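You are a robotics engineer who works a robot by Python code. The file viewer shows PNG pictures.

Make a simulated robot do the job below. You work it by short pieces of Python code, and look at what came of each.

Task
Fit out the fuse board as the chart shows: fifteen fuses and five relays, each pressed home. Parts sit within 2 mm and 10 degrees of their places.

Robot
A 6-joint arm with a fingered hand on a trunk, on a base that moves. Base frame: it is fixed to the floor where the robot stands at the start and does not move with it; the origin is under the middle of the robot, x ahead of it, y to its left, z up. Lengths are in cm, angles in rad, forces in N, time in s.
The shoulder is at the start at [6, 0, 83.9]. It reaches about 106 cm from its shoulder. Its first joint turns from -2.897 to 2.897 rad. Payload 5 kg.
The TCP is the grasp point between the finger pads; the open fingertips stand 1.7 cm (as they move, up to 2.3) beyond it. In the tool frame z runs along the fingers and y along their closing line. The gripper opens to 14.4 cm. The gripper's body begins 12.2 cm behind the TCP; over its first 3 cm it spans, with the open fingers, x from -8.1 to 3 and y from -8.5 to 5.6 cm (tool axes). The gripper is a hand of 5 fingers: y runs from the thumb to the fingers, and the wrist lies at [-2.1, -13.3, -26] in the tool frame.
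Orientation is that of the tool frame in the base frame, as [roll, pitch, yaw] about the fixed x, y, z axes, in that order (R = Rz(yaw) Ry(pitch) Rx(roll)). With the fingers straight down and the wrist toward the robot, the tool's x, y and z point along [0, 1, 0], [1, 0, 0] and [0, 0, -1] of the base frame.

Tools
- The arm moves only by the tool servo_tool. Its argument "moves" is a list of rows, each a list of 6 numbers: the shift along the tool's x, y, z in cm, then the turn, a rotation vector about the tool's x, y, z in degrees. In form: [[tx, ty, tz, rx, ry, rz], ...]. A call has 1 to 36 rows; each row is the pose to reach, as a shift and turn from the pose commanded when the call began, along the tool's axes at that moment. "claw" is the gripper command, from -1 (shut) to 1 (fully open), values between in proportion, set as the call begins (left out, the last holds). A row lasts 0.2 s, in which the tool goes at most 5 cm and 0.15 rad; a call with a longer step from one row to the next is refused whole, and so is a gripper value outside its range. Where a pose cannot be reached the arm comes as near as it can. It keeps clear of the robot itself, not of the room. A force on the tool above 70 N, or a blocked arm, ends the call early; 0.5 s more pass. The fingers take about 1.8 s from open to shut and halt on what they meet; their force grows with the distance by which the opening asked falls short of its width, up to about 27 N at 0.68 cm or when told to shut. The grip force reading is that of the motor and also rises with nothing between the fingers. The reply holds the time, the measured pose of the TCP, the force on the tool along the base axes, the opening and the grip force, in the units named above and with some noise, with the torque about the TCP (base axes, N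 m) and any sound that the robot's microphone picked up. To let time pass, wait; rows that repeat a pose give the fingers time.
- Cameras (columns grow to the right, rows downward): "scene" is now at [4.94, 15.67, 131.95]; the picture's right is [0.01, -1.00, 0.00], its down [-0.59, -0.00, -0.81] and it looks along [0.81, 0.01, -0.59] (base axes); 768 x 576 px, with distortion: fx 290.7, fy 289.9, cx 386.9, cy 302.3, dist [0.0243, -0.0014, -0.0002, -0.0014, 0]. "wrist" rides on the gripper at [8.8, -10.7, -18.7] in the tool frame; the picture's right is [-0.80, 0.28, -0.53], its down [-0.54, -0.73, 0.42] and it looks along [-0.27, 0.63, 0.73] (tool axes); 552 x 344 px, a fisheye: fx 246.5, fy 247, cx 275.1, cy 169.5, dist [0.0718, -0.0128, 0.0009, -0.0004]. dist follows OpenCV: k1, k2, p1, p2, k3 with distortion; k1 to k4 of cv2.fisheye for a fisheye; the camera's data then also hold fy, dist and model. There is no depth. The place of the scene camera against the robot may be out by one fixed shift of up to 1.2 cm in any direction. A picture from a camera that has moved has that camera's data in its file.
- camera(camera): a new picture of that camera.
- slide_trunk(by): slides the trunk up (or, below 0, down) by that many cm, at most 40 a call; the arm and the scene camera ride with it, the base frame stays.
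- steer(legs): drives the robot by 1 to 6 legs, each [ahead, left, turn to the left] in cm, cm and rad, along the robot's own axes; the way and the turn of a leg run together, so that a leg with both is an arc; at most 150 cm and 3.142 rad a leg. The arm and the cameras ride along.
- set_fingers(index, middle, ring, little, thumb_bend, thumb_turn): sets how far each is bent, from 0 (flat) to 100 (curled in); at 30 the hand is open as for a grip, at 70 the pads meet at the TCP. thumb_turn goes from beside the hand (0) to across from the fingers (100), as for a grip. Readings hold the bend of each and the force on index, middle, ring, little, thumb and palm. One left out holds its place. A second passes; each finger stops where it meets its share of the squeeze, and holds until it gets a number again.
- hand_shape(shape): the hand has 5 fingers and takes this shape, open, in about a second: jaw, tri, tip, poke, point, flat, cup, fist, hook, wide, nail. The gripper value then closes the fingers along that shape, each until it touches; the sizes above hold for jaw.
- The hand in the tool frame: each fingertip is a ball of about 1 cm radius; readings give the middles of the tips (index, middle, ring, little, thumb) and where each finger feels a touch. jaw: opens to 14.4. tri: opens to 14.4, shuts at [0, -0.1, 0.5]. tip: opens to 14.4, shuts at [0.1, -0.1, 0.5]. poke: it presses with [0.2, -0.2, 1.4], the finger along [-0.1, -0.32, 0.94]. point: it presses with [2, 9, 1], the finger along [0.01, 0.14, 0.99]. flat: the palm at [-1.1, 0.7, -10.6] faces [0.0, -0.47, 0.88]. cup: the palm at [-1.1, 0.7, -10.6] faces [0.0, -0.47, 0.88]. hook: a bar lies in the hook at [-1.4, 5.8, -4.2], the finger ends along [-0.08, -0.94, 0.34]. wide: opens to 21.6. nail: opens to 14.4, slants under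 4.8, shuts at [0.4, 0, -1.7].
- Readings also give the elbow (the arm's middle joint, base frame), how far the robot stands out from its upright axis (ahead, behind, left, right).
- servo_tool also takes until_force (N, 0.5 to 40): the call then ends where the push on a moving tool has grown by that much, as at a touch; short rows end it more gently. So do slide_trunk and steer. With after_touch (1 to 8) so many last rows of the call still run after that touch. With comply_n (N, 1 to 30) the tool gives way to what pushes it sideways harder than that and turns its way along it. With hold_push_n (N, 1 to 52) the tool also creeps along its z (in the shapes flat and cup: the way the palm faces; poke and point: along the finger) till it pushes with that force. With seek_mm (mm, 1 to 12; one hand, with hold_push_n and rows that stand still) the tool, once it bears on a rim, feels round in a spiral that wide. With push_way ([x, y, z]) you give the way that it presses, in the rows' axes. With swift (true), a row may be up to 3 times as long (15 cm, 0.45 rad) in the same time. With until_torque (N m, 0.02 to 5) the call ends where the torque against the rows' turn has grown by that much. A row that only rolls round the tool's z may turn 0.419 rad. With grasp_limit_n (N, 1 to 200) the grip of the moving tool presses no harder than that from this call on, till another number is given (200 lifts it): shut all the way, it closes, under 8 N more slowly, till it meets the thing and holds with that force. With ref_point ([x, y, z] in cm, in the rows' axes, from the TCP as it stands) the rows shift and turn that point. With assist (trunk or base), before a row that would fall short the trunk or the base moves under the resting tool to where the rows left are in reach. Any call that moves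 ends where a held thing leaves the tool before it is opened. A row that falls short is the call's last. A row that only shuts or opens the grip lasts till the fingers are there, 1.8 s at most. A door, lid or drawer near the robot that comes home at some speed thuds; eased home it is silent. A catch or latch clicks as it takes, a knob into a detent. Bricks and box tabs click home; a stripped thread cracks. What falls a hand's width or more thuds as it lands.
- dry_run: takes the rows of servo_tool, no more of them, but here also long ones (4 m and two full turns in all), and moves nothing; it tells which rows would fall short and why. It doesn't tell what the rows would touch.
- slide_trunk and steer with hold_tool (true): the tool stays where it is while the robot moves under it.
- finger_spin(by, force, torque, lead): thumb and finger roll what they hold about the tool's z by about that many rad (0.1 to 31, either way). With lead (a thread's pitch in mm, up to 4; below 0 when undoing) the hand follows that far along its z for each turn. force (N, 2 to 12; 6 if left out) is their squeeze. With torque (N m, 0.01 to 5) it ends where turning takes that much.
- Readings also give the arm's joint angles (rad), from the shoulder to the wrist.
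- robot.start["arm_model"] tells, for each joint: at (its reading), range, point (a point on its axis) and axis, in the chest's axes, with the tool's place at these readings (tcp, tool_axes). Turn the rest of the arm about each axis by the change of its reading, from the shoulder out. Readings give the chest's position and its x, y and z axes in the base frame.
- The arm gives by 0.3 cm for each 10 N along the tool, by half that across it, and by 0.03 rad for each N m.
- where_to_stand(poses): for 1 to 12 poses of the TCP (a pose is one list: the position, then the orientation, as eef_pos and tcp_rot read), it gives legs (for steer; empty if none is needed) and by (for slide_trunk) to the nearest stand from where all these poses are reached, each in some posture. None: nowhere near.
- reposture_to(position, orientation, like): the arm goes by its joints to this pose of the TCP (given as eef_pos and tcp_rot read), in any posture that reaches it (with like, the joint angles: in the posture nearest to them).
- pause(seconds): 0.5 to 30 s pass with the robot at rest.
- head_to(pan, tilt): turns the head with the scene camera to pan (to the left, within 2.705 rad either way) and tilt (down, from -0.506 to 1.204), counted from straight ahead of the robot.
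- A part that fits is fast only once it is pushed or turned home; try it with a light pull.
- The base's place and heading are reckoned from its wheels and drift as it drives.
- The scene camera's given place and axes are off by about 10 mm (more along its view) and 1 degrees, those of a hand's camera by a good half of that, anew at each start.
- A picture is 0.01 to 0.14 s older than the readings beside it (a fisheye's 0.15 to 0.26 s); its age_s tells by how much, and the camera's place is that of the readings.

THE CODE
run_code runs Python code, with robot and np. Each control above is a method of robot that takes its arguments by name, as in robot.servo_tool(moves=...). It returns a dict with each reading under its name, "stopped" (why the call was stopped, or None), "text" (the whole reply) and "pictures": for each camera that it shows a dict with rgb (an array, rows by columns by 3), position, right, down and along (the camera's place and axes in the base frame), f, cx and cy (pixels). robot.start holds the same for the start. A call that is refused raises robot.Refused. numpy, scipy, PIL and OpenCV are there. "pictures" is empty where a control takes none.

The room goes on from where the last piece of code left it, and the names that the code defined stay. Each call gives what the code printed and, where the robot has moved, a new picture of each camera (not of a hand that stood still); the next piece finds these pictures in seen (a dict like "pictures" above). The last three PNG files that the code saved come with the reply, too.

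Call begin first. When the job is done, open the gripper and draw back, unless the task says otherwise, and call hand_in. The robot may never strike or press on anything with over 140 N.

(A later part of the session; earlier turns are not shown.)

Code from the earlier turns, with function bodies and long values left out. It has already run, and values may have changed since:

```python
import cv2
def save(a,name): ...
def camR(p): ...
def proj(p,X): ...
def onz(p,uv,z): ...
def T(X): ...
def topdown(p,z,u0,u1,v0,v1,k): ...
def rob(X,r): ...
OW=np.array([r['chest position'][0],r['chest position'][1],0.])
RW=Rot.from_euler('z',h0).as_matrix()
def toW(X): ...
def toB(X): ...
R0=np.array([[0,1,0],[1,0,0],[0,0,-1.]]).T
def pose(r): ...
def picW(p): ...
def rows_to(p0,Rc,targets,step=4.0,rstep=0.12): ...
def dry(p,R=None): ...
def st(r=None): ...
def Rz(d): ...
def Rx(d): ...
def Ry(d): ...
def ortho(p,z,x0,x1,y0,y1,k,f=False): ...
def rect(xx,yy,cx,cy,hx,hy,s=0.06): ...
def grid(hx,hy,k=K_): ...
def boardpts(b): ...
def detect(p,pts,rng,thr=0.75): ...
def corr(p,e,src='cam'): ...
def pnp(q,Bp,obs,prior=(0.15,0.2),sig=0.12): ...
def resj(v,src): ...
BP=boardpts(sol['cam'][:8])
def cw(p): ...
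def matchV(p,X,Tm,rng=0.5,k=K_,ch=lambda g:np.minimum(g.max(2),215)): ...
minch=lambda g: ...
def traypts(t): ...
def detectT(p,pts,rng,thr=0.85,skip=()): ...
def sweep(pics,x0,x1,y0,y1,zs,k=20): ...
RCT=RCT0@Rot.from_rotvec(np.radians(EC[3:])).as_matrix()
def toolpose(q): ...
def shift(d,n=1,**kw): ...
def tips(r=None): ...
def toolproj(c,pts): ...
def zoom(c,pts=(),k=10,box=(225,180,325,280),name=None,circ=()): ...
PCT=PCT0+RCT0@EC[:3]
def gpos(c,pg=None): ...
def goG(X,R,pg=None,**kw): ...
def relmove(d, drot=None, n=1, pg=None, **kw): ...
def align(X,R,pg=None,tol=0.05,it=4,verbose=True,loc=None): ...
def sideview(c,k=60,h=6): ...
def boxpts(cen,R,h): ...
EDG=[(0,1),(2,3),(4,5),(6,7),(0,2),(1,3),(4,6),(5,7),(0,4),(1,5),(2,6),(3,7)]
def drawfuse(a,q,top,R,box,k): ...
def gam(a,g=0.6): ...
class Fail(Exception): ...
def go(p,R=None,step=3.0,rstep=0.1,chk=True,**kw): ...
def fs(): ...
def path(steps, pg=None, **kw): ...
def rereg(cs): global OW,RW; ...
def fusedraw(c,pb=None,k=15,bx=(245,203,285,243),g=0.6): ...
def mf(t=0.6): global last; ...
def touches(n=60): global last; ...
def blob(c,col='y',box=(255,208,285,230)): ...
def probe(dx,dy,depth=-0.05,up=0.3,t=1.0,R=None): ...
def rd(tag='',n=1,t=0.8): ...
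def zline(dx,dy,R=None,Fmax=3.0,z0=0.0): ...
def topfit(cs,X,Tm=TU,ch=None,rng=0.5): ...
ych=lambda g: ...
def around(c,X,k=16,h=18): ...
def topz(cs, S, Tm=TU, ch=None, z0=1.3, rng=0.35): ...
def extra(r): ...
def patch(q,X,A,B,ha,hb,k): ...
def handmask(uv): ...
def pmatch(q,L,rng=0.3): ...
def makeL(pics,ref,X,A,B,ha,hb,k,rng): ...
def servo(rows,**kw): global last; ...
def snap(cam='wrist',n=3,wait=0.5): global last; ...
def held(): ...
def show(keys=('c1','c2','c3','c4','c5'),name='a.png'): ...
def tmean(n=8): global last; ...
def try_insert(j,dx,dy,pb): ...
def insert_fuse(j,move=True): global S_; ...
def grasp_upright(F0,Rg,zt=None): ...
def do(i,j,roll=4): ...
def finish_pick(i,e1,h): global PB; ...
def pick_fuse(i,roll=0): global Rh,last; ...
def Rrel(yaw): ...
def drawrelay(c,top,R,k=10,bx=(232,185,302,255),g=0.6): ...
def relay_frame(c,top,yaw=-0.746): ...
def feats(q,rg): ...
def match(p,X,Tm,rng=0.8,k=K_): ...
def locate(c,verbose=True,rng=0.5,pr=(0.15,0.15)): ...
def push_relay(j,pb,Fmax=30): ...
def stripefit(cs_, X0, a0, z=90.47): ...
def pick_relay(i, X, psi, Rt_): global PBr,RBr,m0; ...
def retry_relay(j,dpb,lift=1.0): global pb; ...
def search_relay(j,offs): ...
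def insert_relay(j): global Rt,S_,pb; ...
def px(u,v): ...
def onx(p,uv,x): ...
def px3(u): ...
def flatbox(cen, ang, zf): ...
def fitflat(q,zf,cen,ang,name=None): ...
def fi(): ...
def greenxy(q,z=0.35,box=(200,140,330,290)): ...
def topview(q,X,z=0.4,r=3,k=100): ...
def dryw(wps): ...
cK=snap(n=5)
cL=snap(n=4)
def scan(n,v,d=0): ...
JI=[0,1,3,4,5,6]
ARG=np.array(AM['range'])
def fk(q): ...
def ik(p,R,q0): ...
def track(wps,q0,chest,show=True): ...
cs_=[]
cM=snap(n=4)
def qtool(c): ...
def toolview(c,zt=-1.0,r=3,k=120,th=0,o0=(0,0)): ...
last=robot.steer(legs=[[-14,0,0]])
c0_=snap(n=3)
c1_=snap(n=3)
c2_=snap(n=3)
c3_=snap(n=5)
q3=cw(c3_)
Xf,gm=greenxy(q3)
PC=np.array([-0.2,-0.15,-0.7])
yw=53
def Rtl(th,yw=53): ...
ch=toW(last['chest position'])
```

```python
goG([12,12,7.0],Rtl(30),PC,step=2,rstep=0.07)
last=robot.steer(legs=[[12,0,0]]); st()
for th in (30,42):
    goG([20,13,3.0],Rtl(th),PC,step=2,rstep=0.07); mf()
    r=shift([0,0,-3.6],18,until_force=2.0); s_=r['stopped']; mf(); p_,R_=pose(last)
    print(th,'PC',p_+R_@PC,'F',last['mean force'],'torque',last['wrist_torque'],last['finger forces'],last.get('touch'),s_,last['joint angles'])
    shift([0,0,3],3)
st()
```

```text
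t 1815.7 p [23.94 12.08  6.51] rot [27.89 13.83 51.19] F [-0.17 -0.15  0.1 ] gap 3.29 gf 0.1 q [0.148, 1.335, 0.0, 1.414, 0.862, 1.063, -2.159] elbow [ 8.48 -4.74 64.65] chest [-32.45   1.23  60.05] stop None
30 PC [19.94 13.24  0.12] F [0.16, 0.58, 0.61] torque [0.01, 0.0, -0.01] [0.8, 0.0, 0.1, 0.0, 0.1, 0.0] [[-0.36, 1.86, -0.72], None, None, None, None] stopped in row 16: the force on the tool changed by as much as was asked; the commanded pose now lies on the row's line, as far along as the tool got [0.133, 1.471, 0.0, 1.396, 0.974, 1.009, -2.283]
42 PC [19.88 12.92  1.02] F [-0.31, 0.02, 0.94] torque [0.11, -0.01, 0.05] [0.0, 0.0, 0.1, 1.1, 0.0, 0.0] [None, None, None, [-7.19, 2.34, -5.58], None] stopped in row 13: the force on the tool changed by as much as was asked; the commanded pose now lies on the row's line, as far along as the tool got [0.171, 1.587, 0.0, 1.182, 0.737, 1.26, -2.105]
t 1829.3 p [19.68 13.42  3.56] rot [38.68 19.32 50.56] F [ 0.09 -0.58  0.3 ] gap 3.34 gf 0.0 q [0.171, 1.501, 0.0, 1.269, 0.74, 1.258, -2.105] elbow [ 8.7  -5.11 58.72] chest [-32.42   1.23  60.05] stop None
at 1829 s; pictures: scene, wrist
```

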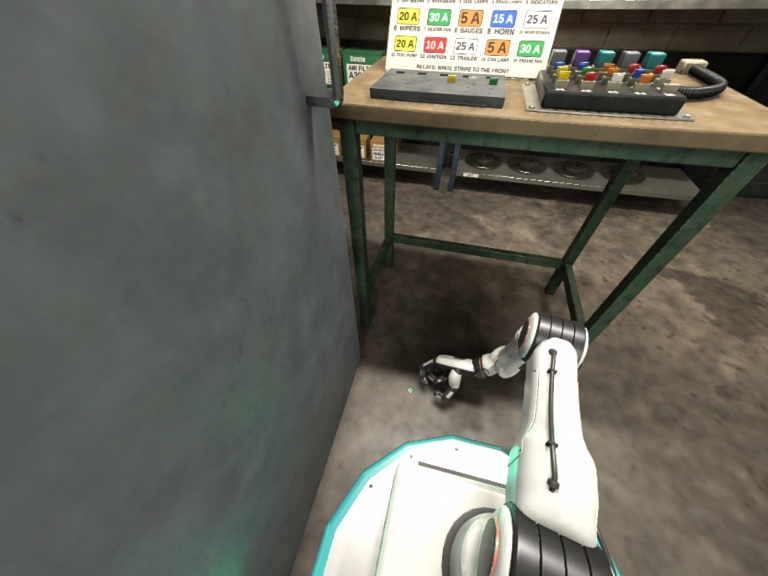

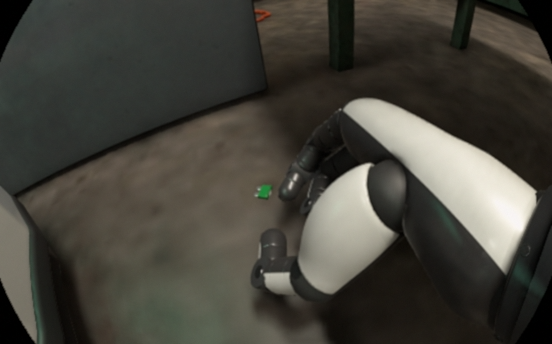

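```python
TH=30
cN=snap(n=4); Xf,gm=greenxy(cw(cN),box=(230,160,300,230)); print(Xf)
bd=Rz(yw)@np.array([0,1.,0])
Cn=np.r_[Xf[:2],0]-bd*0.28
goG(Cn+[0,0,3.0],Rtl(TH),PC,step=2,rstep=0.07)
goG(Cn+[0,0,1.2],Rtl(TH),PC,step=1)
cO=snap(n=4)
def fview(c,h,th=30,r=2,k=150):
    # plane parallel to the lying fuse, h over PC
    t=np.radians(th); n=np.array([np.sin(t),0,-np.cos(t)]); o=PC+n*h
    return toolview(c,o[2],r,k,th,o[:2])
p_,R_=pose(last); hz=(p_+R_@PC)[2]; print(hz)
save(fview(cO,0.45-hz+0.06),'a.png')
```

```text
[20.5  19.71  0.35]
0.9381466688047995
at 1832 s; pictures: scene, wrist, a.png
```

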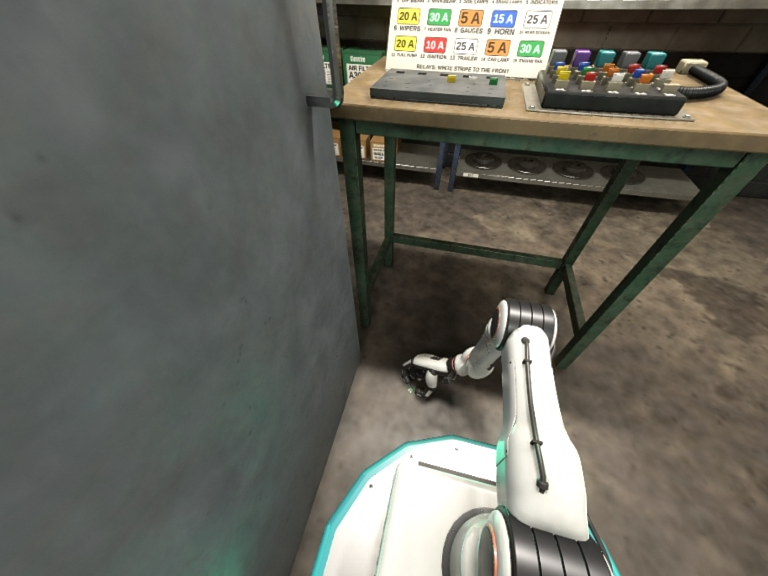

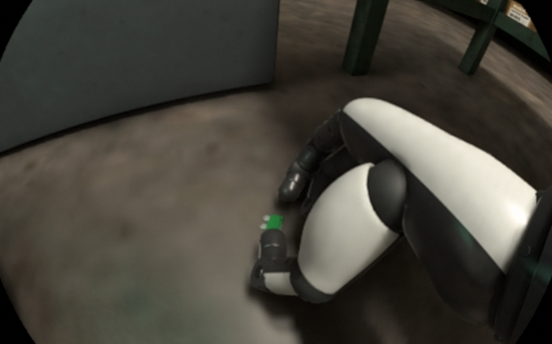

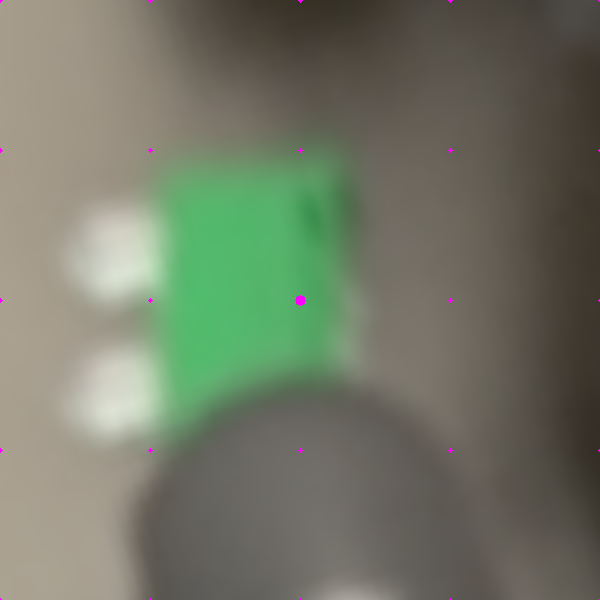

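```python
r=shift([0,0,-1.4],12,until_force=1.5); mf(); fi(); F=last['mean force'][2]
p_,R_=pose(last); z0=(p_+R_@PC)[2]; print(z0,F)
shift([0,0,0.15+0.05*F]); mf(); fi()
cP_=snap(n=4); a1=fview(cP_,0.25,k=120)
servo([[0]*6]*3,claw=-1,grasp_limit_n=5); fi()
cQ=snap(n=4); fi(); a2=fview(cQ,0.25,k=120)
save(np.hstack([a1,a2]),'a.png')
```

```text
t 1835.6 p [20.37 20.06 -0.42] F [ 0.23 -0.02  0.38] ff 0.1 0.3 touch None None tips [0.3, 2.76, -1.61] [0.27, -2.78, -1.86] None
0.08814666880479977 0.38
   t 1836.7 p [20.45 20.15 -0.35] F [-0.07 -0.06  0.09] ff 0.0 0.1 touch None None tips [0.3, 2.76, -1.61] [0.27, -2.78, -1.86] None
   t 1839.2 p [20.45 20.14 -0.35] F [-0.12 -0.13  0.03] ff 3.0 3.2 touch [-0.23, 0.69, -0.71] [-0.34, -1.15, -0.68] tips [0.42, 1.37, -1.52] [0.29, -1.93, -1.82] None
   t 1839.7 p [20.45 20.15 -0.35] F [ 0.07 -0.16  0.53] ff 3.0 3.1 touch [-0.15, 0.68, -0.73] [-0.26, -1.1, -0.72] tips [0.42, 1.37, -1.52] [0.29, -1.93, -1.82] None
at 1840 s; pictures: scene, wrist, a.png
```

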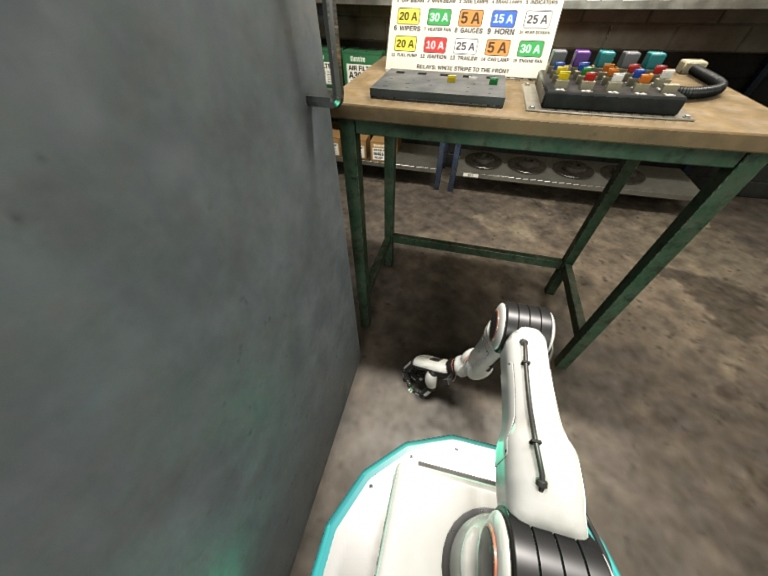

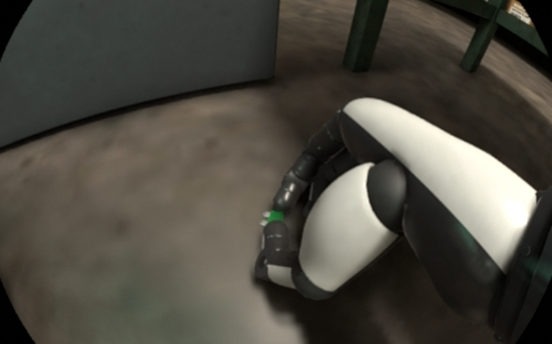

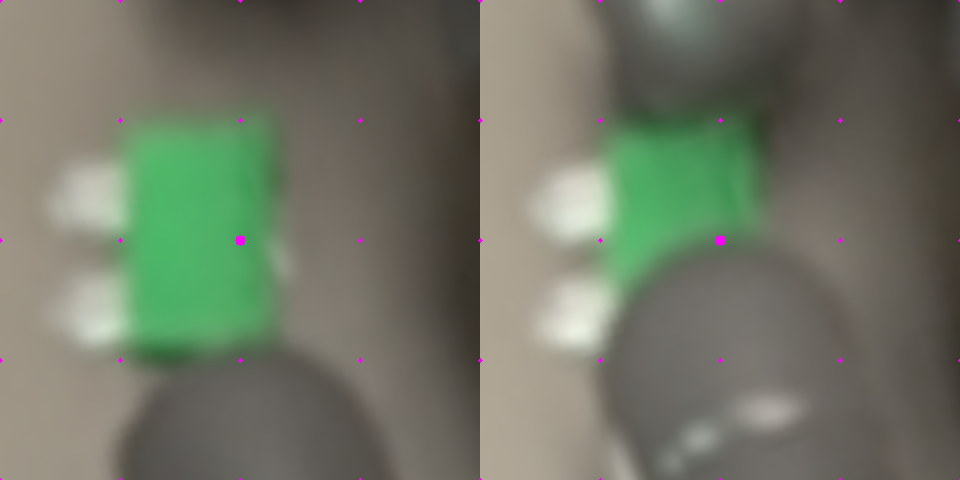

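```python
shift([0,0,0.7],2); fi()
cs_=[snap(n=3)]; 
servo([[0]*6]*3,grasp_limit_n=8); fi()
for k in range(3):
    cs_.append(snap(n=3,wait=10.0 if k else 2.0)); fi()
save(np.hstack([fview(c,0.25,k=95) for c in [cQ]+cs_]),'a.png')
```

```text
t 1840.6 p [20.27 20.3   0.31] F [-0.04  0.98  0.5 ] ff 4.9 4.7 touch [-0.24, 0.65, -0.74] [-0.25, -1.09, -0.65] tips [0.42, 1.38, -1.42] [0.29, -1.98, -1.69] None
   t 1841.9 p [20.27 20.3   0.31] F [-0.22  0.02 -0.12] ff 7.9 7.3 touch [-0.17, 0.8, -0.65] [-0.24, -1.13, -0.78] tips [0.42, 1.38, -1.42] [0.29, -1.98, -1.69] None
   t 1843.9 p [20.27 20.3   0.31] F [ 0.04 -0.06  0.07] ff 7.1 7.0 touch [-0.19, 0.7, -0.75] [-0.1, -1.08, -0.69] tips [0.42, 1.38, -1.42] [0.29, -1.98, -1.69] None
   t 1853.9 p [20.27 20.3   0.31] F [ 0.02 -0.07 -0.03] ff 7.3 7.2 touch [-0.27, 0.77, -0.74] [-0.3, -1.05, -0.72] tips [0.42, 1.38, -1.42] [0.19, -1.98, -1.74] None
   t 1863.9 p [20.27 20.3   0.31] F [ 0.04 -0.04  0.04] ff 7.6 6.9 touch [-0.21, 0.66, -0.68] [-0.2, -1.03, -0.65] tips [0.42, 1.38, -1.42] [0.26, -1.91, -1.61] None
at 1864 s; pictures: scene, wrist, a.png
```

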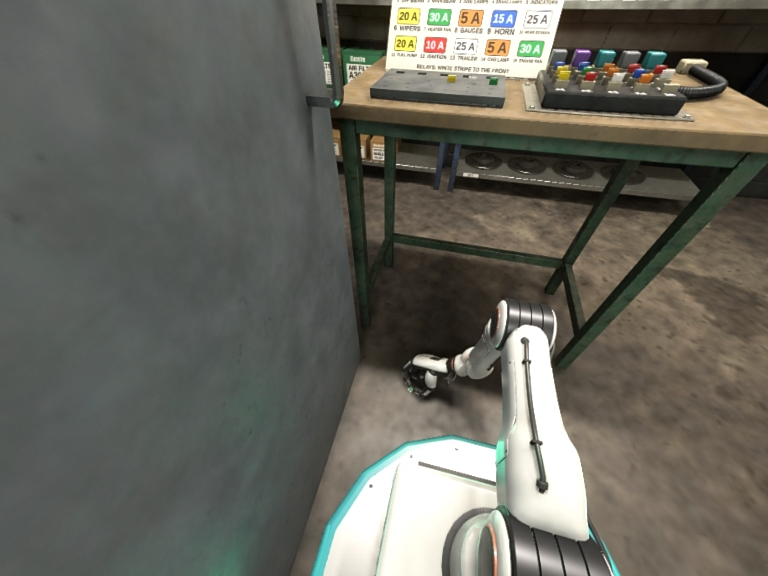

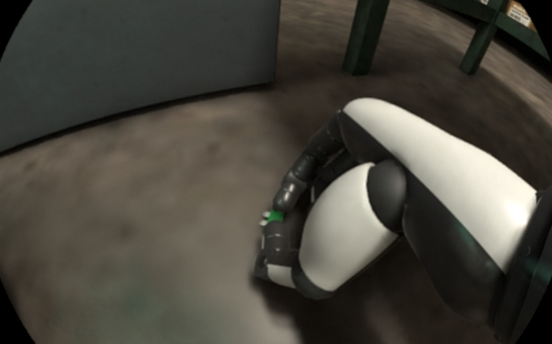

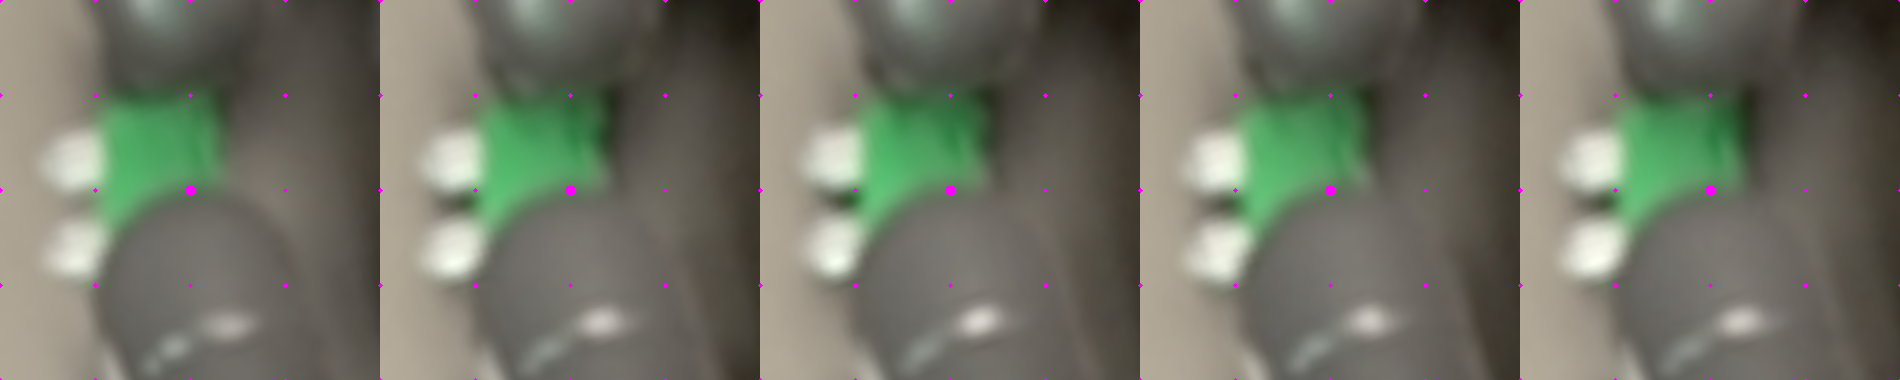

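```python
ch=toW(last['chest position']); print(ch)
Rfin=Rtl(-57,89.28)
q=track([([20,18,6],Rtl(25)),([22,12,20],Rtl(10,50)),([24,6,40],Rtl(0,45)),([24,2,55],Rtl(0,45))],last['joint angles'],ch)
for dz in (26,32):
    ch2=ch+[0,0,dz]; print('chest',ch2)
    q2=track([([26,-5,90],Rtl(0,55)),([30,-12,100],Rtl(-10,80)),([44,-17,100],Rtl(-20,89)),([48,-17,98],Rtl(-40,89)),([49,-17.3,95],Rfin),([49,-17.3,91.5],Rfin)],q,ch2)
```

```text
[-32.41   1.24  60.05]
[20. 18.  6.] q [ 0.03  1.25  1.64  1.17  0.9  -2.36] err 0.00 step 0.12 margin 0.64 elbow [ 8.37  0.05 67.47] wrist [22.3  -0.43 28.68]
[22. 12. 20.] q [ 0.08  0.78  2.02  1.31  0.71 -2.47] err 0.00 step 0.10 margin 0.54 elbow [ 1.06 -1.03 82.57] wrist [18.5  -2.47 45.26]
[24.  6. 40.] q [ 0.14  0.24  2.16  0.87  0.68 -1.96] err 0.00 step 0.10 margin 0.41 elbow [-14.32  -0.53  93.49] wrist [16.08 -4.93 66.02]
[24.  2. 55.] q [ 0.23  0.03  1.99  0.44  1.04 -1.7 ] err 0.00 step 0.11 margin 0.43 elbow [-21.52   0.06  95.3 ] wrist [16.08 -8.93 81.02]
chest [-32.41   1.24  86.05]
[26. -5. 90.] q [ 0.38  0.15  1.63  0.22  1.51 -1.95] err 0.00 step 0.16 margin 0.69 elbow [-18.01  -2.09 120.49] wrist [ 20.1  -17.14 116.02]
[ 30. -12. 100.] q [ 0.46  0.41  1.04 -0.05  2.11 -2.55] err 0.00 step 0.11 margin 0.45 elbow [-10.65  -6.68 116.98] wrist [ 25.3  -24.71 126.  ]
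[ 44. -17. 100.] q [ 0.47  0.94  0.21 -0.05  2.27 -2.68] err 2.34 step 0.38 margin 0.17 elbow [  1.19 -12.76 103.63] wrist [ 33.16 -28.98 123.97]
[ 48. -17.  98.] q [ 0.49  1.25 -0.27  0.13  2.19 -2.69] err 0.00 step 0.31 margin -0.30 elbow [  4.36 -15.07  93.38] wrist [ 32.68 -30.07 119.3 ]
[ 49.  -17.3  95. ] q [ 0.52  1.61 -0.77  0.35  2.02 -2.66] err 0.00 step 0.17 margin -0.81 elbow [  4.02 -16.38  80.63] wrist [ 28.17 -30.37 110.96]
[ 49.  -17.3  91.5] q [ 0.52  1.7  -0.84  0.36  2.01 -2.66] err 0.00 step 0.08 margin -0.87 elbow [  3.52 -16.09  77.68] wrist [ 28.17 -30.37 107.46]
chest [-32.41   1.24  92.05]
[26. -5. 90.] q [ 0.38  0.18  1.74  0.31  1.37 -1.99] err 0.00 step 0.16 margin 0.69 elbow [-17.05  -2.47 126.2 ] wrist [ 20.1  -17.14 116.02]
[ 30. -12. 100.] q [ 0.46  0.38  1.23  0.04  1.93 -2.55] err 0.00 step 0.09 margin 0.45 elbow [-11.47  -6.27 123.48] wrist [ 25.3  -24.71 126.  ]
[ 44. -17. 100.] q [ 0.46  1.02  0.21 -0.07  2.28 -2.73] err 0.73 step 0.41 margin 0.17 elbow [  2.37 -13.15 107.27] wrist [ 35.7  -29.8  124.87]
[ 48. -17.  98.] q [ 0.49  1.45 -0.49  0.12  2.22 -2.68] err 0.00 step 0.34 margin -0.53 elbow [  5.03 -15.42  92.47] wrist [ 32.68 -30.07 119.3 ]
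[ 49.  -17.3  95. ] q [ 0.52  1.76 -0.88  0.37  1.99 -2.67] err 0.00 step 0.12 margin -0.91 elbow [  3.05 -15.82  81.71] wrist [ 28.17 -30.37 110.96]
[ 49.  -17.3  91.5] q [ 0.52  1.83 -0.92  0.38  1.97 -2.69] err 0.00 step 0.08 margin -0.96 elbow [  2.27 -15.37  79.12] wrist [ 28.17 -30.37 107.46]
at 1864 s; pictures: none, as the robot has not moved
```

```python
for bx_,by_,cz in ((-14,1,90),(-14,1,100),(-14,-10,95),(-7,0,95),(-14,-10,85)):
    ch2=np.array([bx_,by_,cz],float); print('chest',ch2)
    q0_=np.array([0.46,0.38,0,1.23,0.04,1.93,-2.55])
    q2=track([([44,-17,100],Rtl(-20,89)),([48,-17,98],Rtl(-40,89)),([49,-17.3,91.5],Rfin),([49,-17.3,91.5],Rtl(-65,89))],q0_,ch2)
```

```text
chest [-14.   1.  90.]
[ 44. -17. 100.] q [ 0.61  0.28  1.33  0.04  2.02 -2.94] err 0.00 step 0.13 margin 0.06 elbow [  3.08  -6.72 122.95] wrist [ 36.87 -30.21 125.18]
[ 48. -17.  98.] q [ 0.65  0.18  1.6   0.43  1.66 -3.15] err 0.00 step 0.08 margin -0.14 elbow [  0.14  -5.23 124.1 ] wrist [ 32.68 -30.06 119.3 ]
[ 49.  -17.3  91.5] q [ 0.71  0.18  1.9   0.8   1.48 -3.62] err 0.00 step 0.14 margin -0.62 elbow [ -0.31  -5.68 124.12] wrist [ 28.17 -30.37 107.46]
[ 49.  -17.3  91.5] q [ 0.74  0.18  1.99  0.93  1.49 -3.84] err 0.00 step 0.11 margin -0.83 elbow [ -0.6   -5.8  124.16] wrist [ 26.09 -30.23 104.43]
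chest [-14.   1. 100.]
[ 44. -17. 100.] q [ 0.61  0.3   1.55  0.17  1.77 -2.97] err 0.00 step 0.15 margin 0.03 elbow [  3.6   -7.08 132.68] wrist [ 36.87 -30.21 125.18]
[ 48. -17.  98.] q [ 0.65  0.25  1.77  0.55  1.49 -3.27] err 0.00 step 0.08 margin -0.27 elbow [  1.88  -6.56 133.36] wrist [ 32.68 -30.06 119.3 ]
[ 49.  -17.3  91.5] q [ 0.71  0.32  1.99  0.92  1.39 -3.82] err 0.00 step 0.15 margin -0.82 elbow [  3.32  -8.83 132.3 ] wrist [ 28.17 -30.37 107.46]
[ 49.  -17.3  91.5] q [ 0.74  0.34  2.06  1.03  1.44 -4.06] err 0.00 step 0.12 margin -1.06 elbow [  3.5   -9.55 132.01] wrist [ 26.09 -30.23 104.43]
chest [-14. -10.  95.]
[ 44. -17. 100.] q [ 0.42  0.12  1.65  0.22  1.68 -2.75] err 0.00 step 0.16 margin 0.26 elbow [ -0.49 -13.4  129.64] wrist [ 36.87 -30.21 125.18]
[ 48. -17.  98.] q [ 0.46  0.05  1.89  0.61  1.35 -3.04] err 0.00 step 0.08 margin -0.04 elbow [ -2.98 -12.49 130.16] wrist [ 32.68 -30.06 119.3 ]
[ 49.  -17.3  91.5] q [ 0.51  0.09  2.16  1.05  1.22 -3.65] err 0.00 step 0.17 margin -0.65 elbow [ -1.94 -13.42 129.92] wrist [ 28.17 -30.37 107.46]
[ 49.  -17.3  91.5] q [ 0.54  0.09  2.24  1.2   1.27 -3.91] err 0.00 step 0.13 margin -0.91 elbow [ -1.8  -13.69 129.87] wrist [ 26.09 -30.23 104.43]
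chest [-7.  0. 95.]
[ 44. -17. 100.] q [ 0.67  0.1   1.68  0.09  1.9  -3.03] err 0.00 step 0.14 margin -0.03 elbow [  4.85  -4.68 129.81] wrist [ 36.87 -30.21 125.18]
[ 48. -17.  98.] q [ 0.73  0.04  1.89  0.46  1.62 -3.3 ] err 0.00 step 0.08 margin -0.30 elbow [  3.02  -3.6  130.2 ] wrist [ 32.68 -30.06 119.3 ]
[ 49.  -17.3  91.5] q [ 0.81  0.1   2.14  0.8   1.5  -3.81] err 0.00 step 0.15 margin -0.81 elbow [  4.18  -5.4  129.81] wrist [ 28.17 -30.37 107.46]
[ 49.  -17.3  91.5] q [ 0.84  0.12  2.21  0.9   1.55 -4.04] err 0.00 step 0.11 margin -1.04 elbow [  4.35  -5.99 129.69] wrist [ 26.09 -30.23 104.43]
chest [-14. -10.  85.]
[ 44. -17. 100.] q [ 0.42  0.13  1.4   0.09  1.93 -2.7 ] err 0.00 step 0.09 margin 0.30 elbow [ -0.37 -13.45 119.61] wrist [ 36.87 -30.21 125.18]
[ 48. -17.  98.] q [ 0.46  0.01  1.69  0.47  1.53 -2.9 ] err 0.00 step 0.09 margin 0.10 elbow [ -4.28 -11.85 120.36] wrist [ 32.68 -30.07 119.3 ]
[ 49.  -17.3  91.5] q [ 0.51 -0.04  2.03  0.89  1.3  -3.4 ] err 0.00 step 0.15 margin -0.39 elbow [ -5.89 -11.2  120.52] wrist [ 28.17 -30.37 107.46]
[ 49.  -17.3  91.5] q [ 0.54 -0.06  2.13  1.05  1.3  -3.63] err 0.00 step 0.12 margin -0.63 elbow [ -6.53 -10.89 120.57] wrist [ 26.09 -30.23 104.43]
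at 1864 s; pictures: none, as the robot has not moved
```

```python
res_=[]
for bx_ in (-32,-26,-20,-14):
  for by_ in (0,-10,-20,-30):
    for cz in (65,72,80,88):
        ch2=np.array([bx_,by_,cz],float); ms=[]; qs=[]
        for P_,R_ in (([44,-17,100],Rtl(-20,89)),([49,-17.3,91.5],Rfin),([49,-17.3,91.5],Rtl(-65,89))):
            q1,e=ik(np.array(P_)-ch2,R_,np.array([0.3,0.3,0,1.3,0.4,1.7,-2.7])); qs.append(q1)
            ms.append(min(np.minimum(q1-ARG[:,0],ARG[:,1]-q1)[JI].min(),q1[3]-0.5) if e<0.05 else -9)
        res_.append((min(ms[1:]),bx_,by_,cz,np.round(ms,2),qs[1][JI]))
res_.sort(key=lambda r:-r[0])
for r_ in res_[:16]: print(r_[1:])
```

```text
(-32, -30, 65, array([-9.  ,  0.54,  0.35]), array([ 0.01,  0.3 ,  1.13,  0.56,  1.08, -2.46]))
(-14, -30, 65, array([0.13, 0.49, 0.31]), array([ 0.01, -0.23,  1.73,  0.61,  1.03, -2.51]))
(-26, -30, 65, array([-9.  ,  0.51,  0.31]), array([ 0.01,  0.11,  1.37,  0.6 ,  1.04, -2.5 ]))
(-20, -30, 65, array([-9.  ,  0.49,  0.3 ]), array([ 0.01, -0.07,  1.57,  0.62,  1.03, -2.51]))
(-32, -20, 65, array([-9.  ,  0.36,  0.17]), array([ 0.19,  0.33,  1.08,  0.59,  1.26, -2.64]))
(-32, -30, 72, array([-9.  ,  0.4 ,  0.14]), array([ 0.01,  0.26,  1.35,  0.72,  0.94, -2.61]))
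(-26, -20, 65, array([-9.  ,  0.3 ,  0.11]), array([ 0.21,  0.14,  1.33,  0.63,  1.24, -2.7 ]))
(-14, -30, 72, array([0.58, 0.34, 0.11]), array([ 0.01, -0.25,  1.91,  0.77,  0.91, -2.66]))
(-26, -30, 72, array([-9.  ,  0.35,  0.1 ]), array([ 0.01,  0.09,  1.57,  0.76,  0.92, -2.65]))
(-20, -30, 72, array([0.29, 0.33, 0.08]), array([ 0.01, -0.08,  1.75,  0.78,  0.91, -2.67]))
(-20, -20, 65, array([-9.  ,  0.25,  0.07]), array([ 0.24, -0.03,  1.53,  0.65,  1.26, -2.75]))
(-14, -20, 65, array([0.04, 0.22, 0.05]), array([ 0.28, -0.19,  1.69,  0.65,  1.3 , -2.78]))
(-32, -10, 65, array([-9.  ,  0.23,  0.04]), array([ 0.36,  0.43,  0.94,  0.58,  1.46, -2.78]))
(-32, -20, 72, array([-9.  ,  0.22, -0.01]), array([ 0.19,  0.29,  1.3 ,  0.73,  1.14, -2.78]))
(-32, 0, 65, array([-9.  ,  0.11, -0.03]), array([ 0.51,  0.64,  0.61,  0.51,  1.7 , -2.85]))
(-26, -10, 65, array([-9.  ,  0.14, -0.04]), array([ 0.4 ,  0.24,  1.21,  0.62,  1.46, -2.86]))
at 1864 s; pictures: none, as the robot has not moved
```

```python
last=robot.head_to(pan=-1.1,tilt=0.8); s1=snap('scene',n=1,wait=0)
last=robot.head_to(pan=-2.1,tilt=0.8); s2=snap('scene',n=1,wait=0)
last=robot.head_to(pan=0.0,tilt=0.6); fi()
ims=[]
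for s_ in (s1,s2):
    a=s_['rgb'].copy()
    for cen in ((-32,1),(-16,-32)):
        t=np.linspace(0,2*np.pi,90); X=np.stack([cen[0]+33*np.cos(t),cen[1]+33*np.sin(t),0*t],1); ok=((X-s_['position'])@s_['along'])>20
        for u in proj(s_,X[ok]): cv2.circle(a,tuple(u.astype(int)),1,(255,0,255),-1)
    ims.append(a)
save(np.hstack(ims),'a.png')
ch=toW(last['chest position'])
q=track([([20,18,6],Rtl(25)),([22,12,20],Rtl(10,50)),([24,6,40],Rtl(0,45)),([24,2,55],Rtl(0,45))],last['joint angles'],ch)
ch2=ch+[0,0,10]; print(ch2)
q=track([([22,6,82],Rtl(-5,55)),([20,12,98],Rtl(-25,75))],q,ch2)
ch3=np.array([-16,-32,70.]); print(ch3)
q=track([([42,-19,99],Rtl(-25,85)),([46,-17.5,97],Rtl(-40,89)),([49,-17.3,95],Rfin),([49,-17.3,91.5],Rfin),([49,-17.3,91.5],Rtl(-66,89))],q,ch3)
```

```text
t 1869.9 p [20.38 20.06  0.48] F [-0.46  0.19 -0.2 ] ff 7.5 6.9 touch [-0.14, 0.74, -0.66] [-0.17, -1.14, -0.72] tips [0.42, 1.38, -1.42] [0.26, -1.91, -1.61] None
[20. 18.  6.] q [ 0.03  1.25  1.64  1.17  0.9  -2.36] err 0.00 step 0.12 margin 0.64 elbow [ 8.37  0.05 67.47] wrist [22.3  -0.43 28.68]
[22. 12. 20.] q [ 0.08  0.78  2.02  1.31  0.71 -2.47] err 0.00 step 0.10 margin 0.54 elbow [ 1.06 -1.03 82.57] wrist [18.5  -2.47 45.26]
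[24.  6. 40.] q [ 0.14  0.24  2.16  0.87  0.68 -1.96] err 0.00 step 0.10 margin 0.41 elbow [-14.32  -0.53  93.49] wrist [16.08 -4.93 66.02]
[24.  2. 55.] q [ 0.23  0.03  1.99  0.44  1.04 -1.7 ] err 0.00 step 0.11 margin 0.43 elbow [-21.52   0.06  95.3 ] wrist [16.08 -8.93 81.02]
[-32.41   1.24  70.05]
[22.  6. 82.] q [ 0.15 -0.11  1.72  0.17  1.42 -1.66] err 0.00 step 0.08 margin 0.61 elbow [-26.46   1.23 105.66] wrist [ 14.23  -4.84 108.11]
[20. 12. 98.] q [-0.01 -0.2   1.45  0.05  1.6  -1.9 ] err 0.00 step 0.04 margin 0.87 elbow [-29.76   1.2  105.5 ] wrist [  7.79   1.47 122.48]
[-16. -32.  70.]
[ 42. -19.  99.] q [-0.01  0.03  1.18  0.06  1.75 -2.08] err 0.00 step 0.14 margin 0.92 elbow [ -5.16 -31.96 105.28] wrist [ 31.81 -31.49 123.48]
[ 46.  -17.5  97. ] q [-0.04 -0.07  1.42  0.29  1.37 -2.22] err 0.00 step 0.10 margin 0.78 elbow [ -8.5  -31.96 105.58] wrist [ 30.68 -30.57 118.3 ]
[ 49.  -17.3  95. ] q [-0.04 -0.18  1.72  0.63  0.95 -2.48] err 0.00 step 0.11 margin 0.52 elbow [-12.64 -32.13 105.51] wrist [ 28.17 -30.37 110.96]
[ 49.  -17.3  91.5] q [-0.04 -0.19  1.81  0.72  0.89 -2.56] err 0.00 step 0.09 margin 0.44 elbow [-12.96 -32.15 105.48] wrist [ 28.17 -30.37 107.46]
[ 49.  -17.3  91.5] q [-0.05 -0.26  1.95  0.99  0.74 -2.83] err 0.00 step 0.15 margin 0.18 elbow [-15.28 -32.28 105.21] wrist [ 25.87 -30.23 104.03]
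at 1870 s; pictures: scene, wrist, a.png
```

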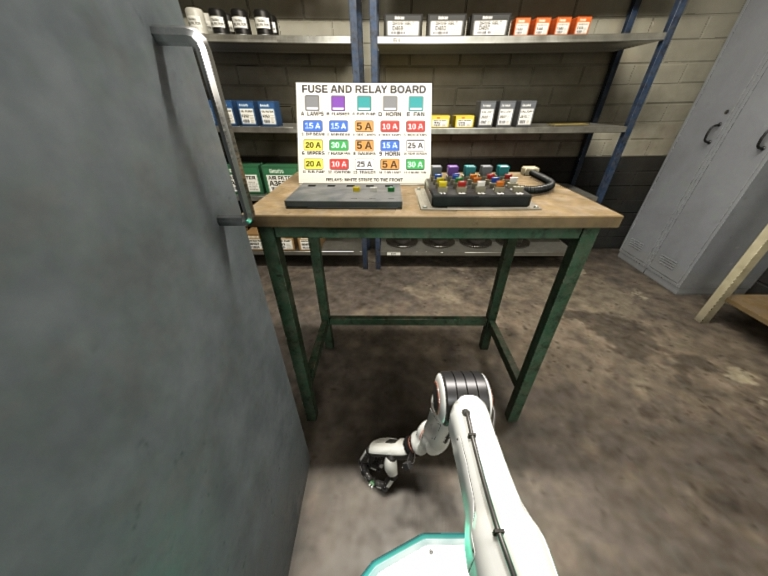

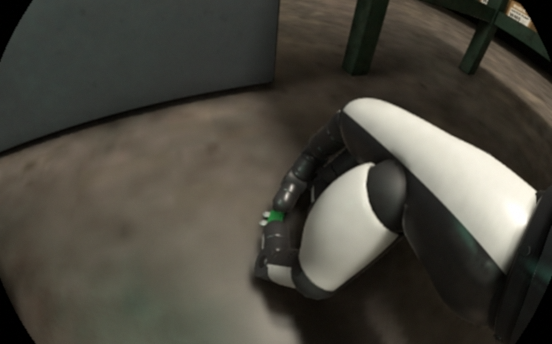

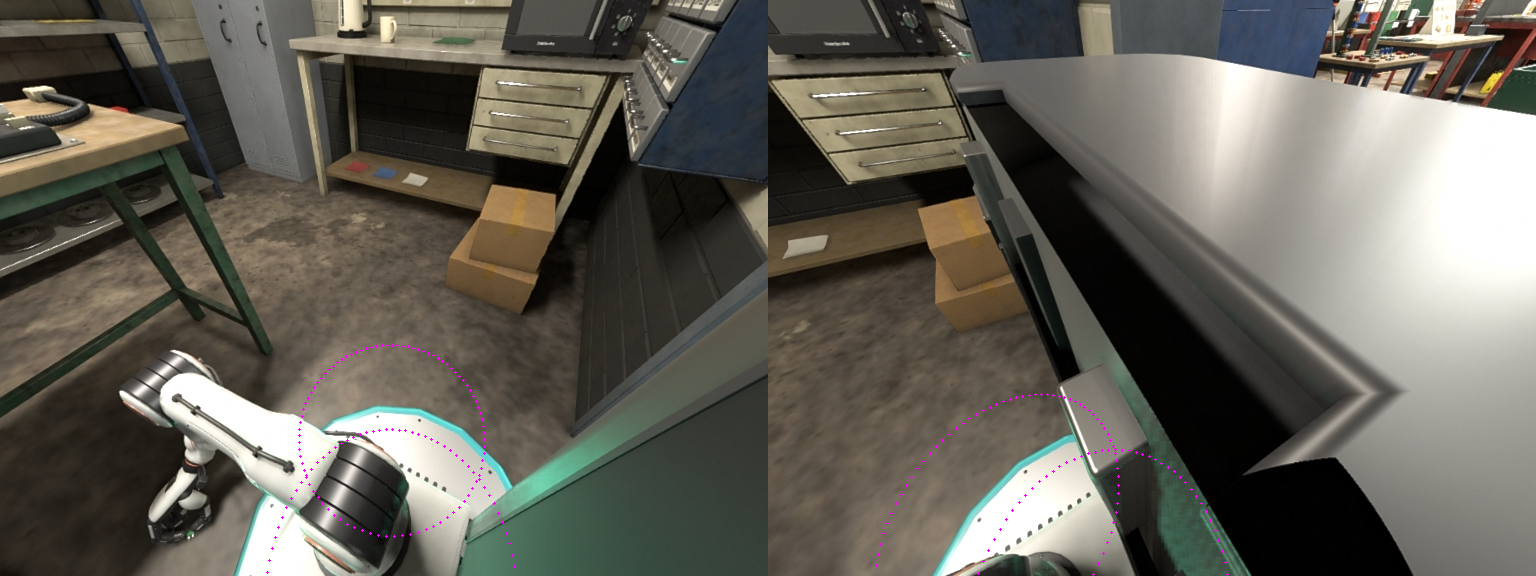

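```python
for p_,R_ in [([20,18,6],Rtl(25)),([22,12,20],Rtl(10,50)),([24,6,40],Rtl(0,45)),([24,2,55],Rtl(0,45))]:
    go(np.array(p_,float),R_,step=2.5,rstep=0.06); fi(); assert held()
last=robot.slide_trunk(by=10); fi(); assert held()
for p_,R_ in [([22,6,82],Rtl(-5,55)),([20,12,98],Rtl(-25,75))]:
    go(np.array(p_,float),R_,step=2.5,rstep=0.06); fi(); assert held()
st()
cR=snap(n=3); save(np.hstack([fview(c,0.25,k=120) for c in (cs_[-1],cR)]),'a.png')
```

```text
t 1871.0 p [20.1  17.93  5.93] F [-0.17  0.39  0.1 ] ff 7.0 7.0 touch [-0.19, 0.65, -0.66] [-0.2, -1.09, -0.78] tips [0.42, 1.38, -1.42] [0.26, -1.91, -1.61] None
   t 1872.8 p [22.01 12.23 19.96] F [-0.04 -0.09 -0.6 ] ff 7.1 6.9 touch [-0.15, 0.7, -0.72] [-0.29, -1.12, -0.69] tips [0.42, 1.38, -1.42] [0.26, -1.91, -1.61] None
   t 1875.0 p [23.93  6.02 40.27] F [ 0.09 -0.04 -0.2 ] ff 7.1 6.8 touch [-0.17, 0.71, -0.7] [-0.1, -1.15, -0.6] tips [0.42, 1.38, -1.42] [0.26, -1.91, -1.61] None
   t 1876.9 p [24.05  2.04 54.72] F [-0.28 -0.43  0.5 ] ff 7.0 6.8 touch [-0.16, 0.68, -0.74] [-0.21, -1.1, -0.71] tips [0.42, 1.38, -1.42] [0.26, -1.91, -1.61] None
   t 1878.7 p [24.04  2.08 64.58] F [-0.84 -0.74  0.8 ] ff 7.5 7.2 touch [-0.2, 0.73, -0.88] [-0.23, -1.04, -0.7] tips [0.42, 1.38, -1.42] [0.24, -1.91, -1.78] None
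   t 1881.4 p [21.84  5.94 82.24] F [ 1.17  0.5  -0.4 ] ff 7.2 7.0 touch [-0.2, 0.73, -0.69] [-0.3, -1.13, -0.69] tips [0.42, 1.38, -1.42] [0.24, -1.91, -1.78] None
   t 1883.7 p [19.97 12.01 97.93] F [ 0.44 -1.04 -0.5 ] ff 7.2 6.8 touch [-0.19, 0.66, -0.67] [-0.29, -1.08, -0.61] tips [0.42, 1.38, -1.42] [0.24, -1.91, -1.78] None
t 1883.7 p [19.97 12.01 97.93] rot [-21.43 -16.06  73.82] F [ 0.44 -1.04 -0.5 ] gap 0.92 gf 7.9 q [-0.023, -0.199, 0.0, 1.436, 0.042, 1.611, -1.895] elbow [-29.43   0.87 105.43] chest [-32.49   1.21  70.02] stop None
at 1884 s; pictures: scene, wrist, a.png
```

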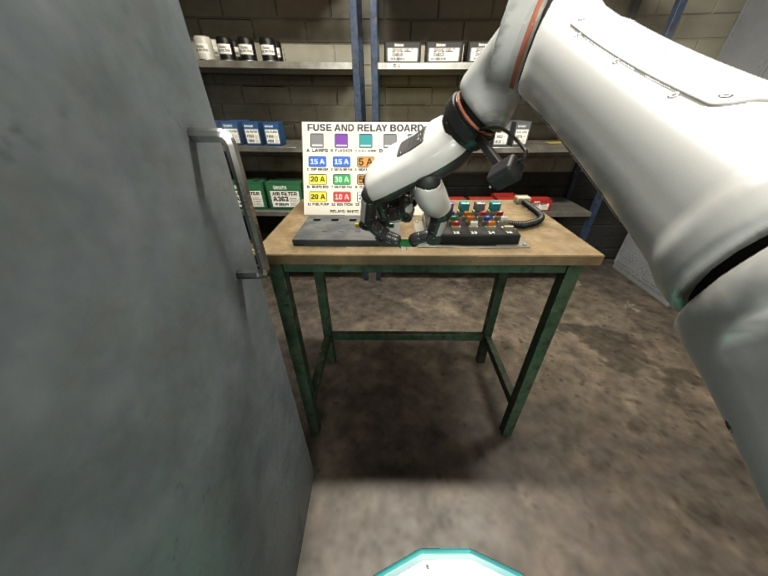

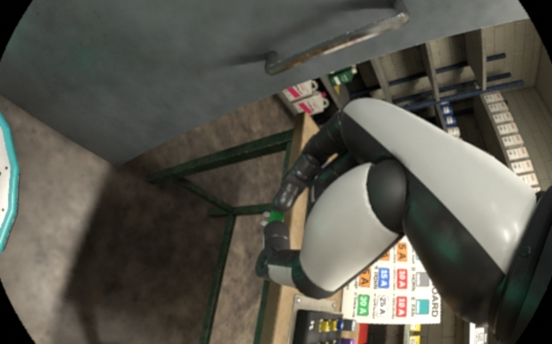

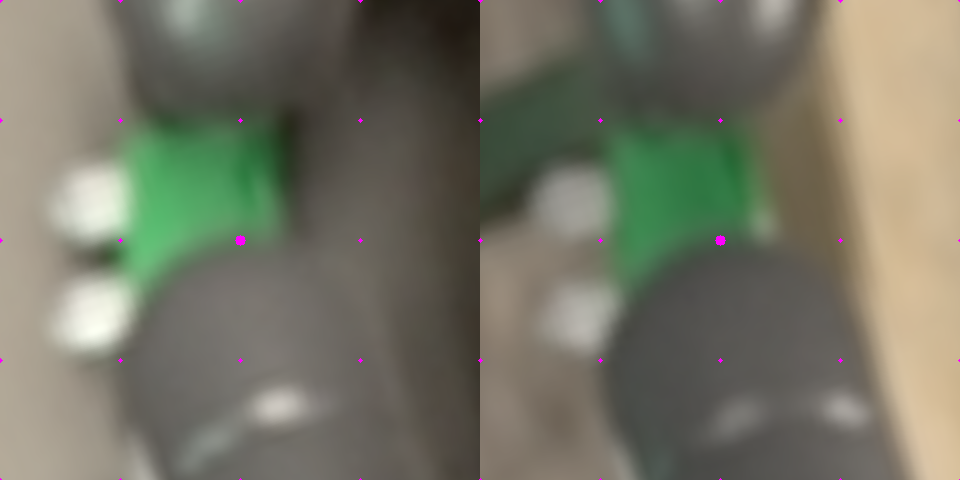

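```python
last=robot.steer(legs=[[16.5,-33,0]]); fi(); st(); assert held()
last=robot.head_to(pan=0.0,tilt=0.45)
go(np.array([44,-17,99.]),Rtl(-18,87),step=2,rstep=0.06); st()
c=locate(snap(n=2),rng=1.2,pr=(0.8,0.8))
def overlay(q,name='a.png',k=3):
    a=cv2.resize(q['rgb'],None,fx=k,fy=k,interpolation=cv2.INTER_CUBIC)
    def ln(X,col):
        ok=((X-q['position'])@q['along'])>3
        if ok.all():
            uv=(proj(q,X)+.5)*k
            for i,j in EDG: cv2.line(a,tuple(np.round(uv[i]*8).astype(int)),tuple(np.round(uv[j]*8).astype(int)),col,1,cv2.LINE_AA,3)
    Rb=Rz(-0.72)
    for i in range(15):
        ln(boxpts(BP[i]-[0,0,0.635],Rb,np.array([0.56,1.25,0.635])),(255,0,255))
        if i<14: ln(boxpts(BP[i]+[0,0,0.615],Rb,np.array([0.25,0.97,0.615])),(0,255,255))
    if name: save(a,name)
    return a
overlay(c['q']); cS=c
```

```text
t 1886.6 p [ 36.31 -21.69  98.01] F [ 0.97 -0.28  0.3 ] ff 7.1 6.8 touch [-0.11, 0.73, -0.87] [-0.13, -1.11, -0.78] tips [0.42, 1.38, -1.42] [0.33, -1.87, -1.78] None
t 1886.6 p [ 36.31 -21.69  98.01] rot [-21.28 -16.03  73.64] F [ 0.97 -0.28  0.3 ] gap 0.92 gf 7.6 q [-0.019, -0.199, 0.0, 1.436, 0.045, 1.611, -1.895] elbow [-13.12 -32.81 105.51] chest [-16.11 -32.26  69.97] stop None
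t 1889.8 p [ 43.85 -16.83  99.15] rot [-14.63 -13.75  86.2 ] F [0.76 0.56 0.4 ] gap 0.92 gf 8.3 q [-0.066, 0.23, 0.0, 0.897, -0.038, 1.974, -2.066] elbow [  1.99 -31.85 103.39] chest [-16.06 -32.27  69.97] stop None
few landmarks 0
  vis [ 43.71 -16.94  99.04] [-14.62 -13.79  86.35] vis-read [-0.15 -0.09 -0.11] n 0 res None
at 1890 s; pictures: scene, wrist, a.png
```

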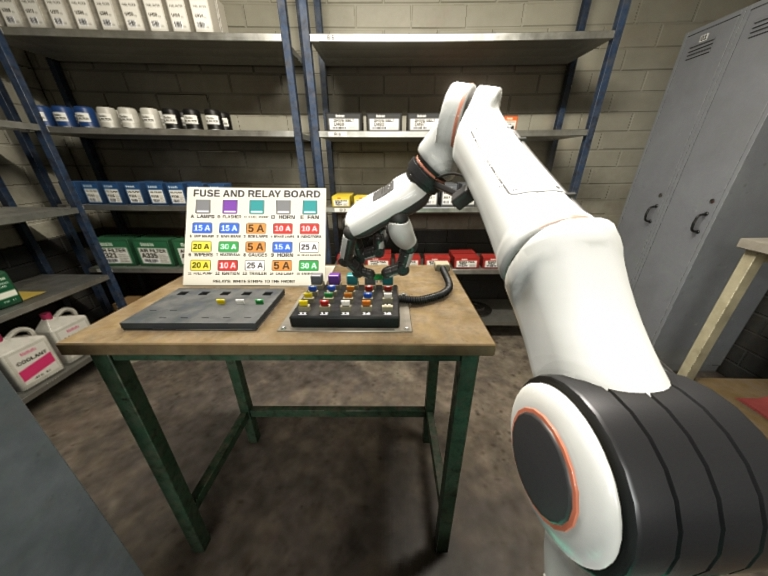

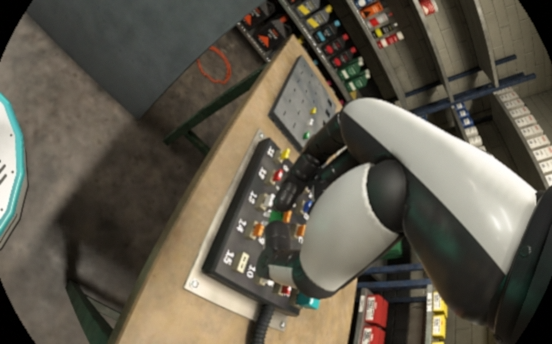

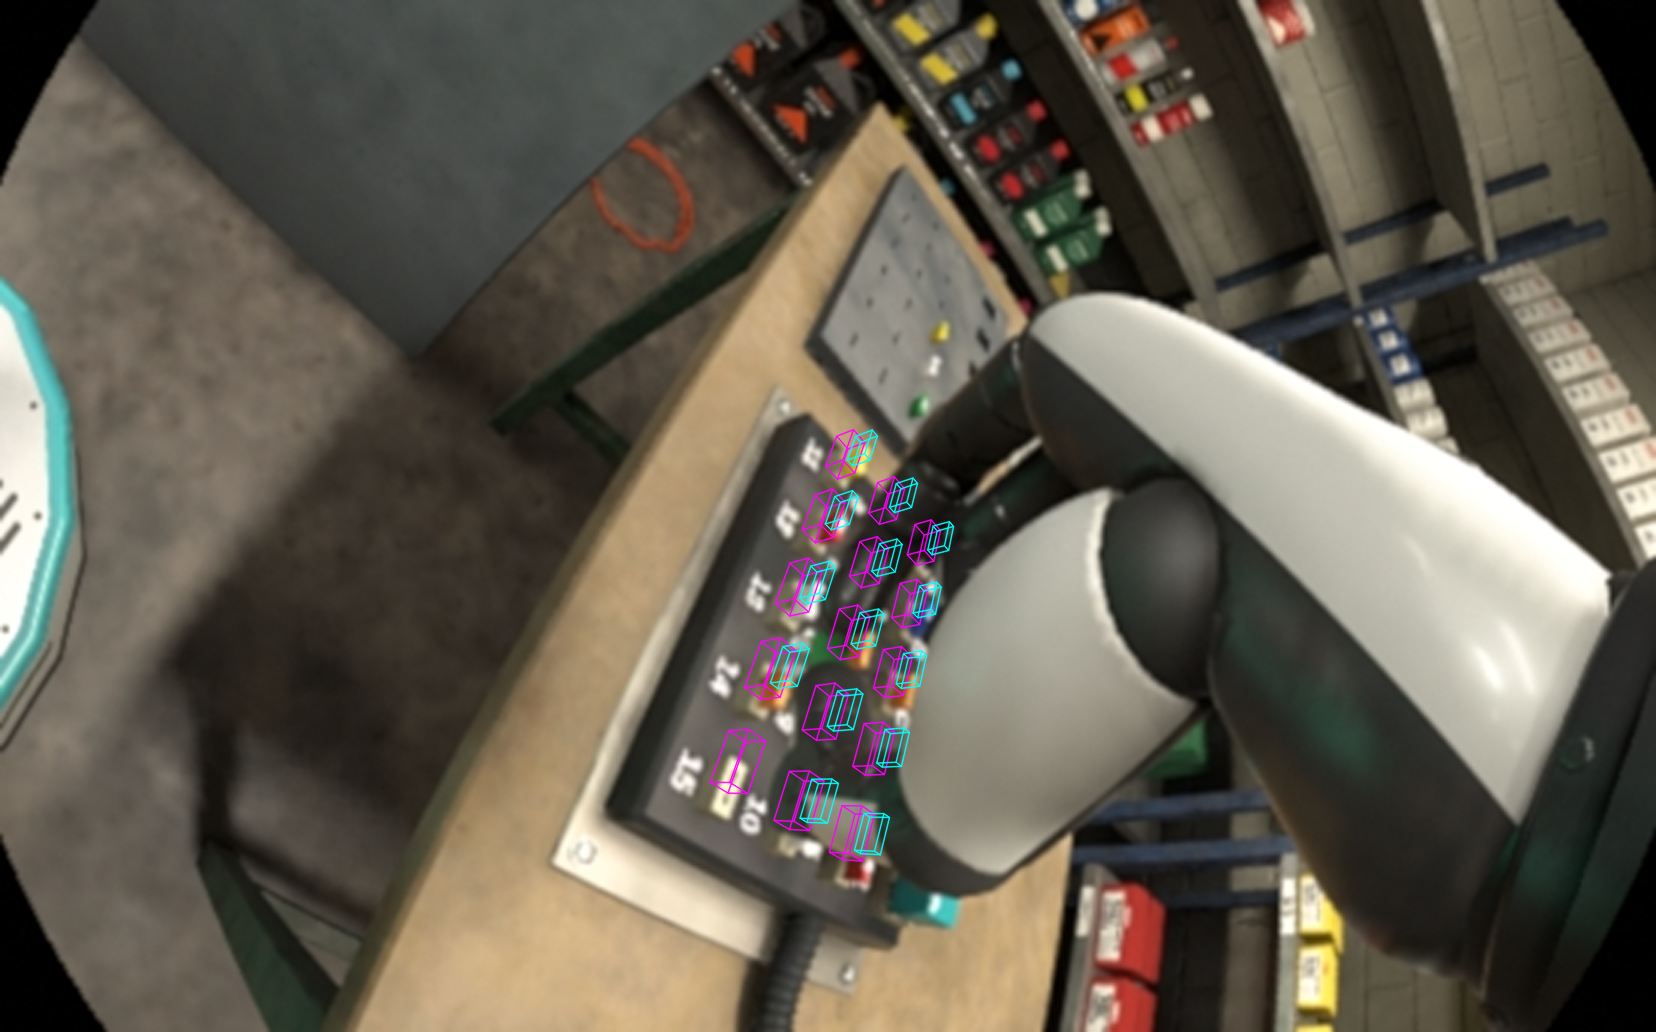

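```python
Y=onz(cw(cS),[px3((729,788))],90.61)[0]; print(Y,Y-BP[14])
d=BP[14]-Y; d[2]=0
OW=OW-RW@d
c=locate(snap(n=2),rng=0.7,pr=(0.6,0.6)); overlay(c['q']); print(pose(last)[0])
X,uv,sg=feats(c['q'],0.2); print(np.c_[X,proj(c['q'],X)-uv])
```

```text
[ 48.75 -18.92  90.61] [-0.49 -1.48 -0.  ]
  vis [ 44.22 -15.62  98.9 ] [-14.22 -14.41  87.45] vis-read [-0.14 -0.26 -0.25] n 6 res 0.39
[ 44.35 -15.36  99.15]
[[ 49.24 -17.44  90.61   0.13  -0.01]
 [ 55.99 -17.53  89.37   0.11  -0.13]
 [ 47.75  -3.31  89.35   0.01   0.  ]
 [ 47.65 -12.73  89.33   0.02  -0.01]
 [ 47.59 -17.45  89.33  -0.08   0.  ]]
at 1891 s; pictures: scene, wrist, a.png
```

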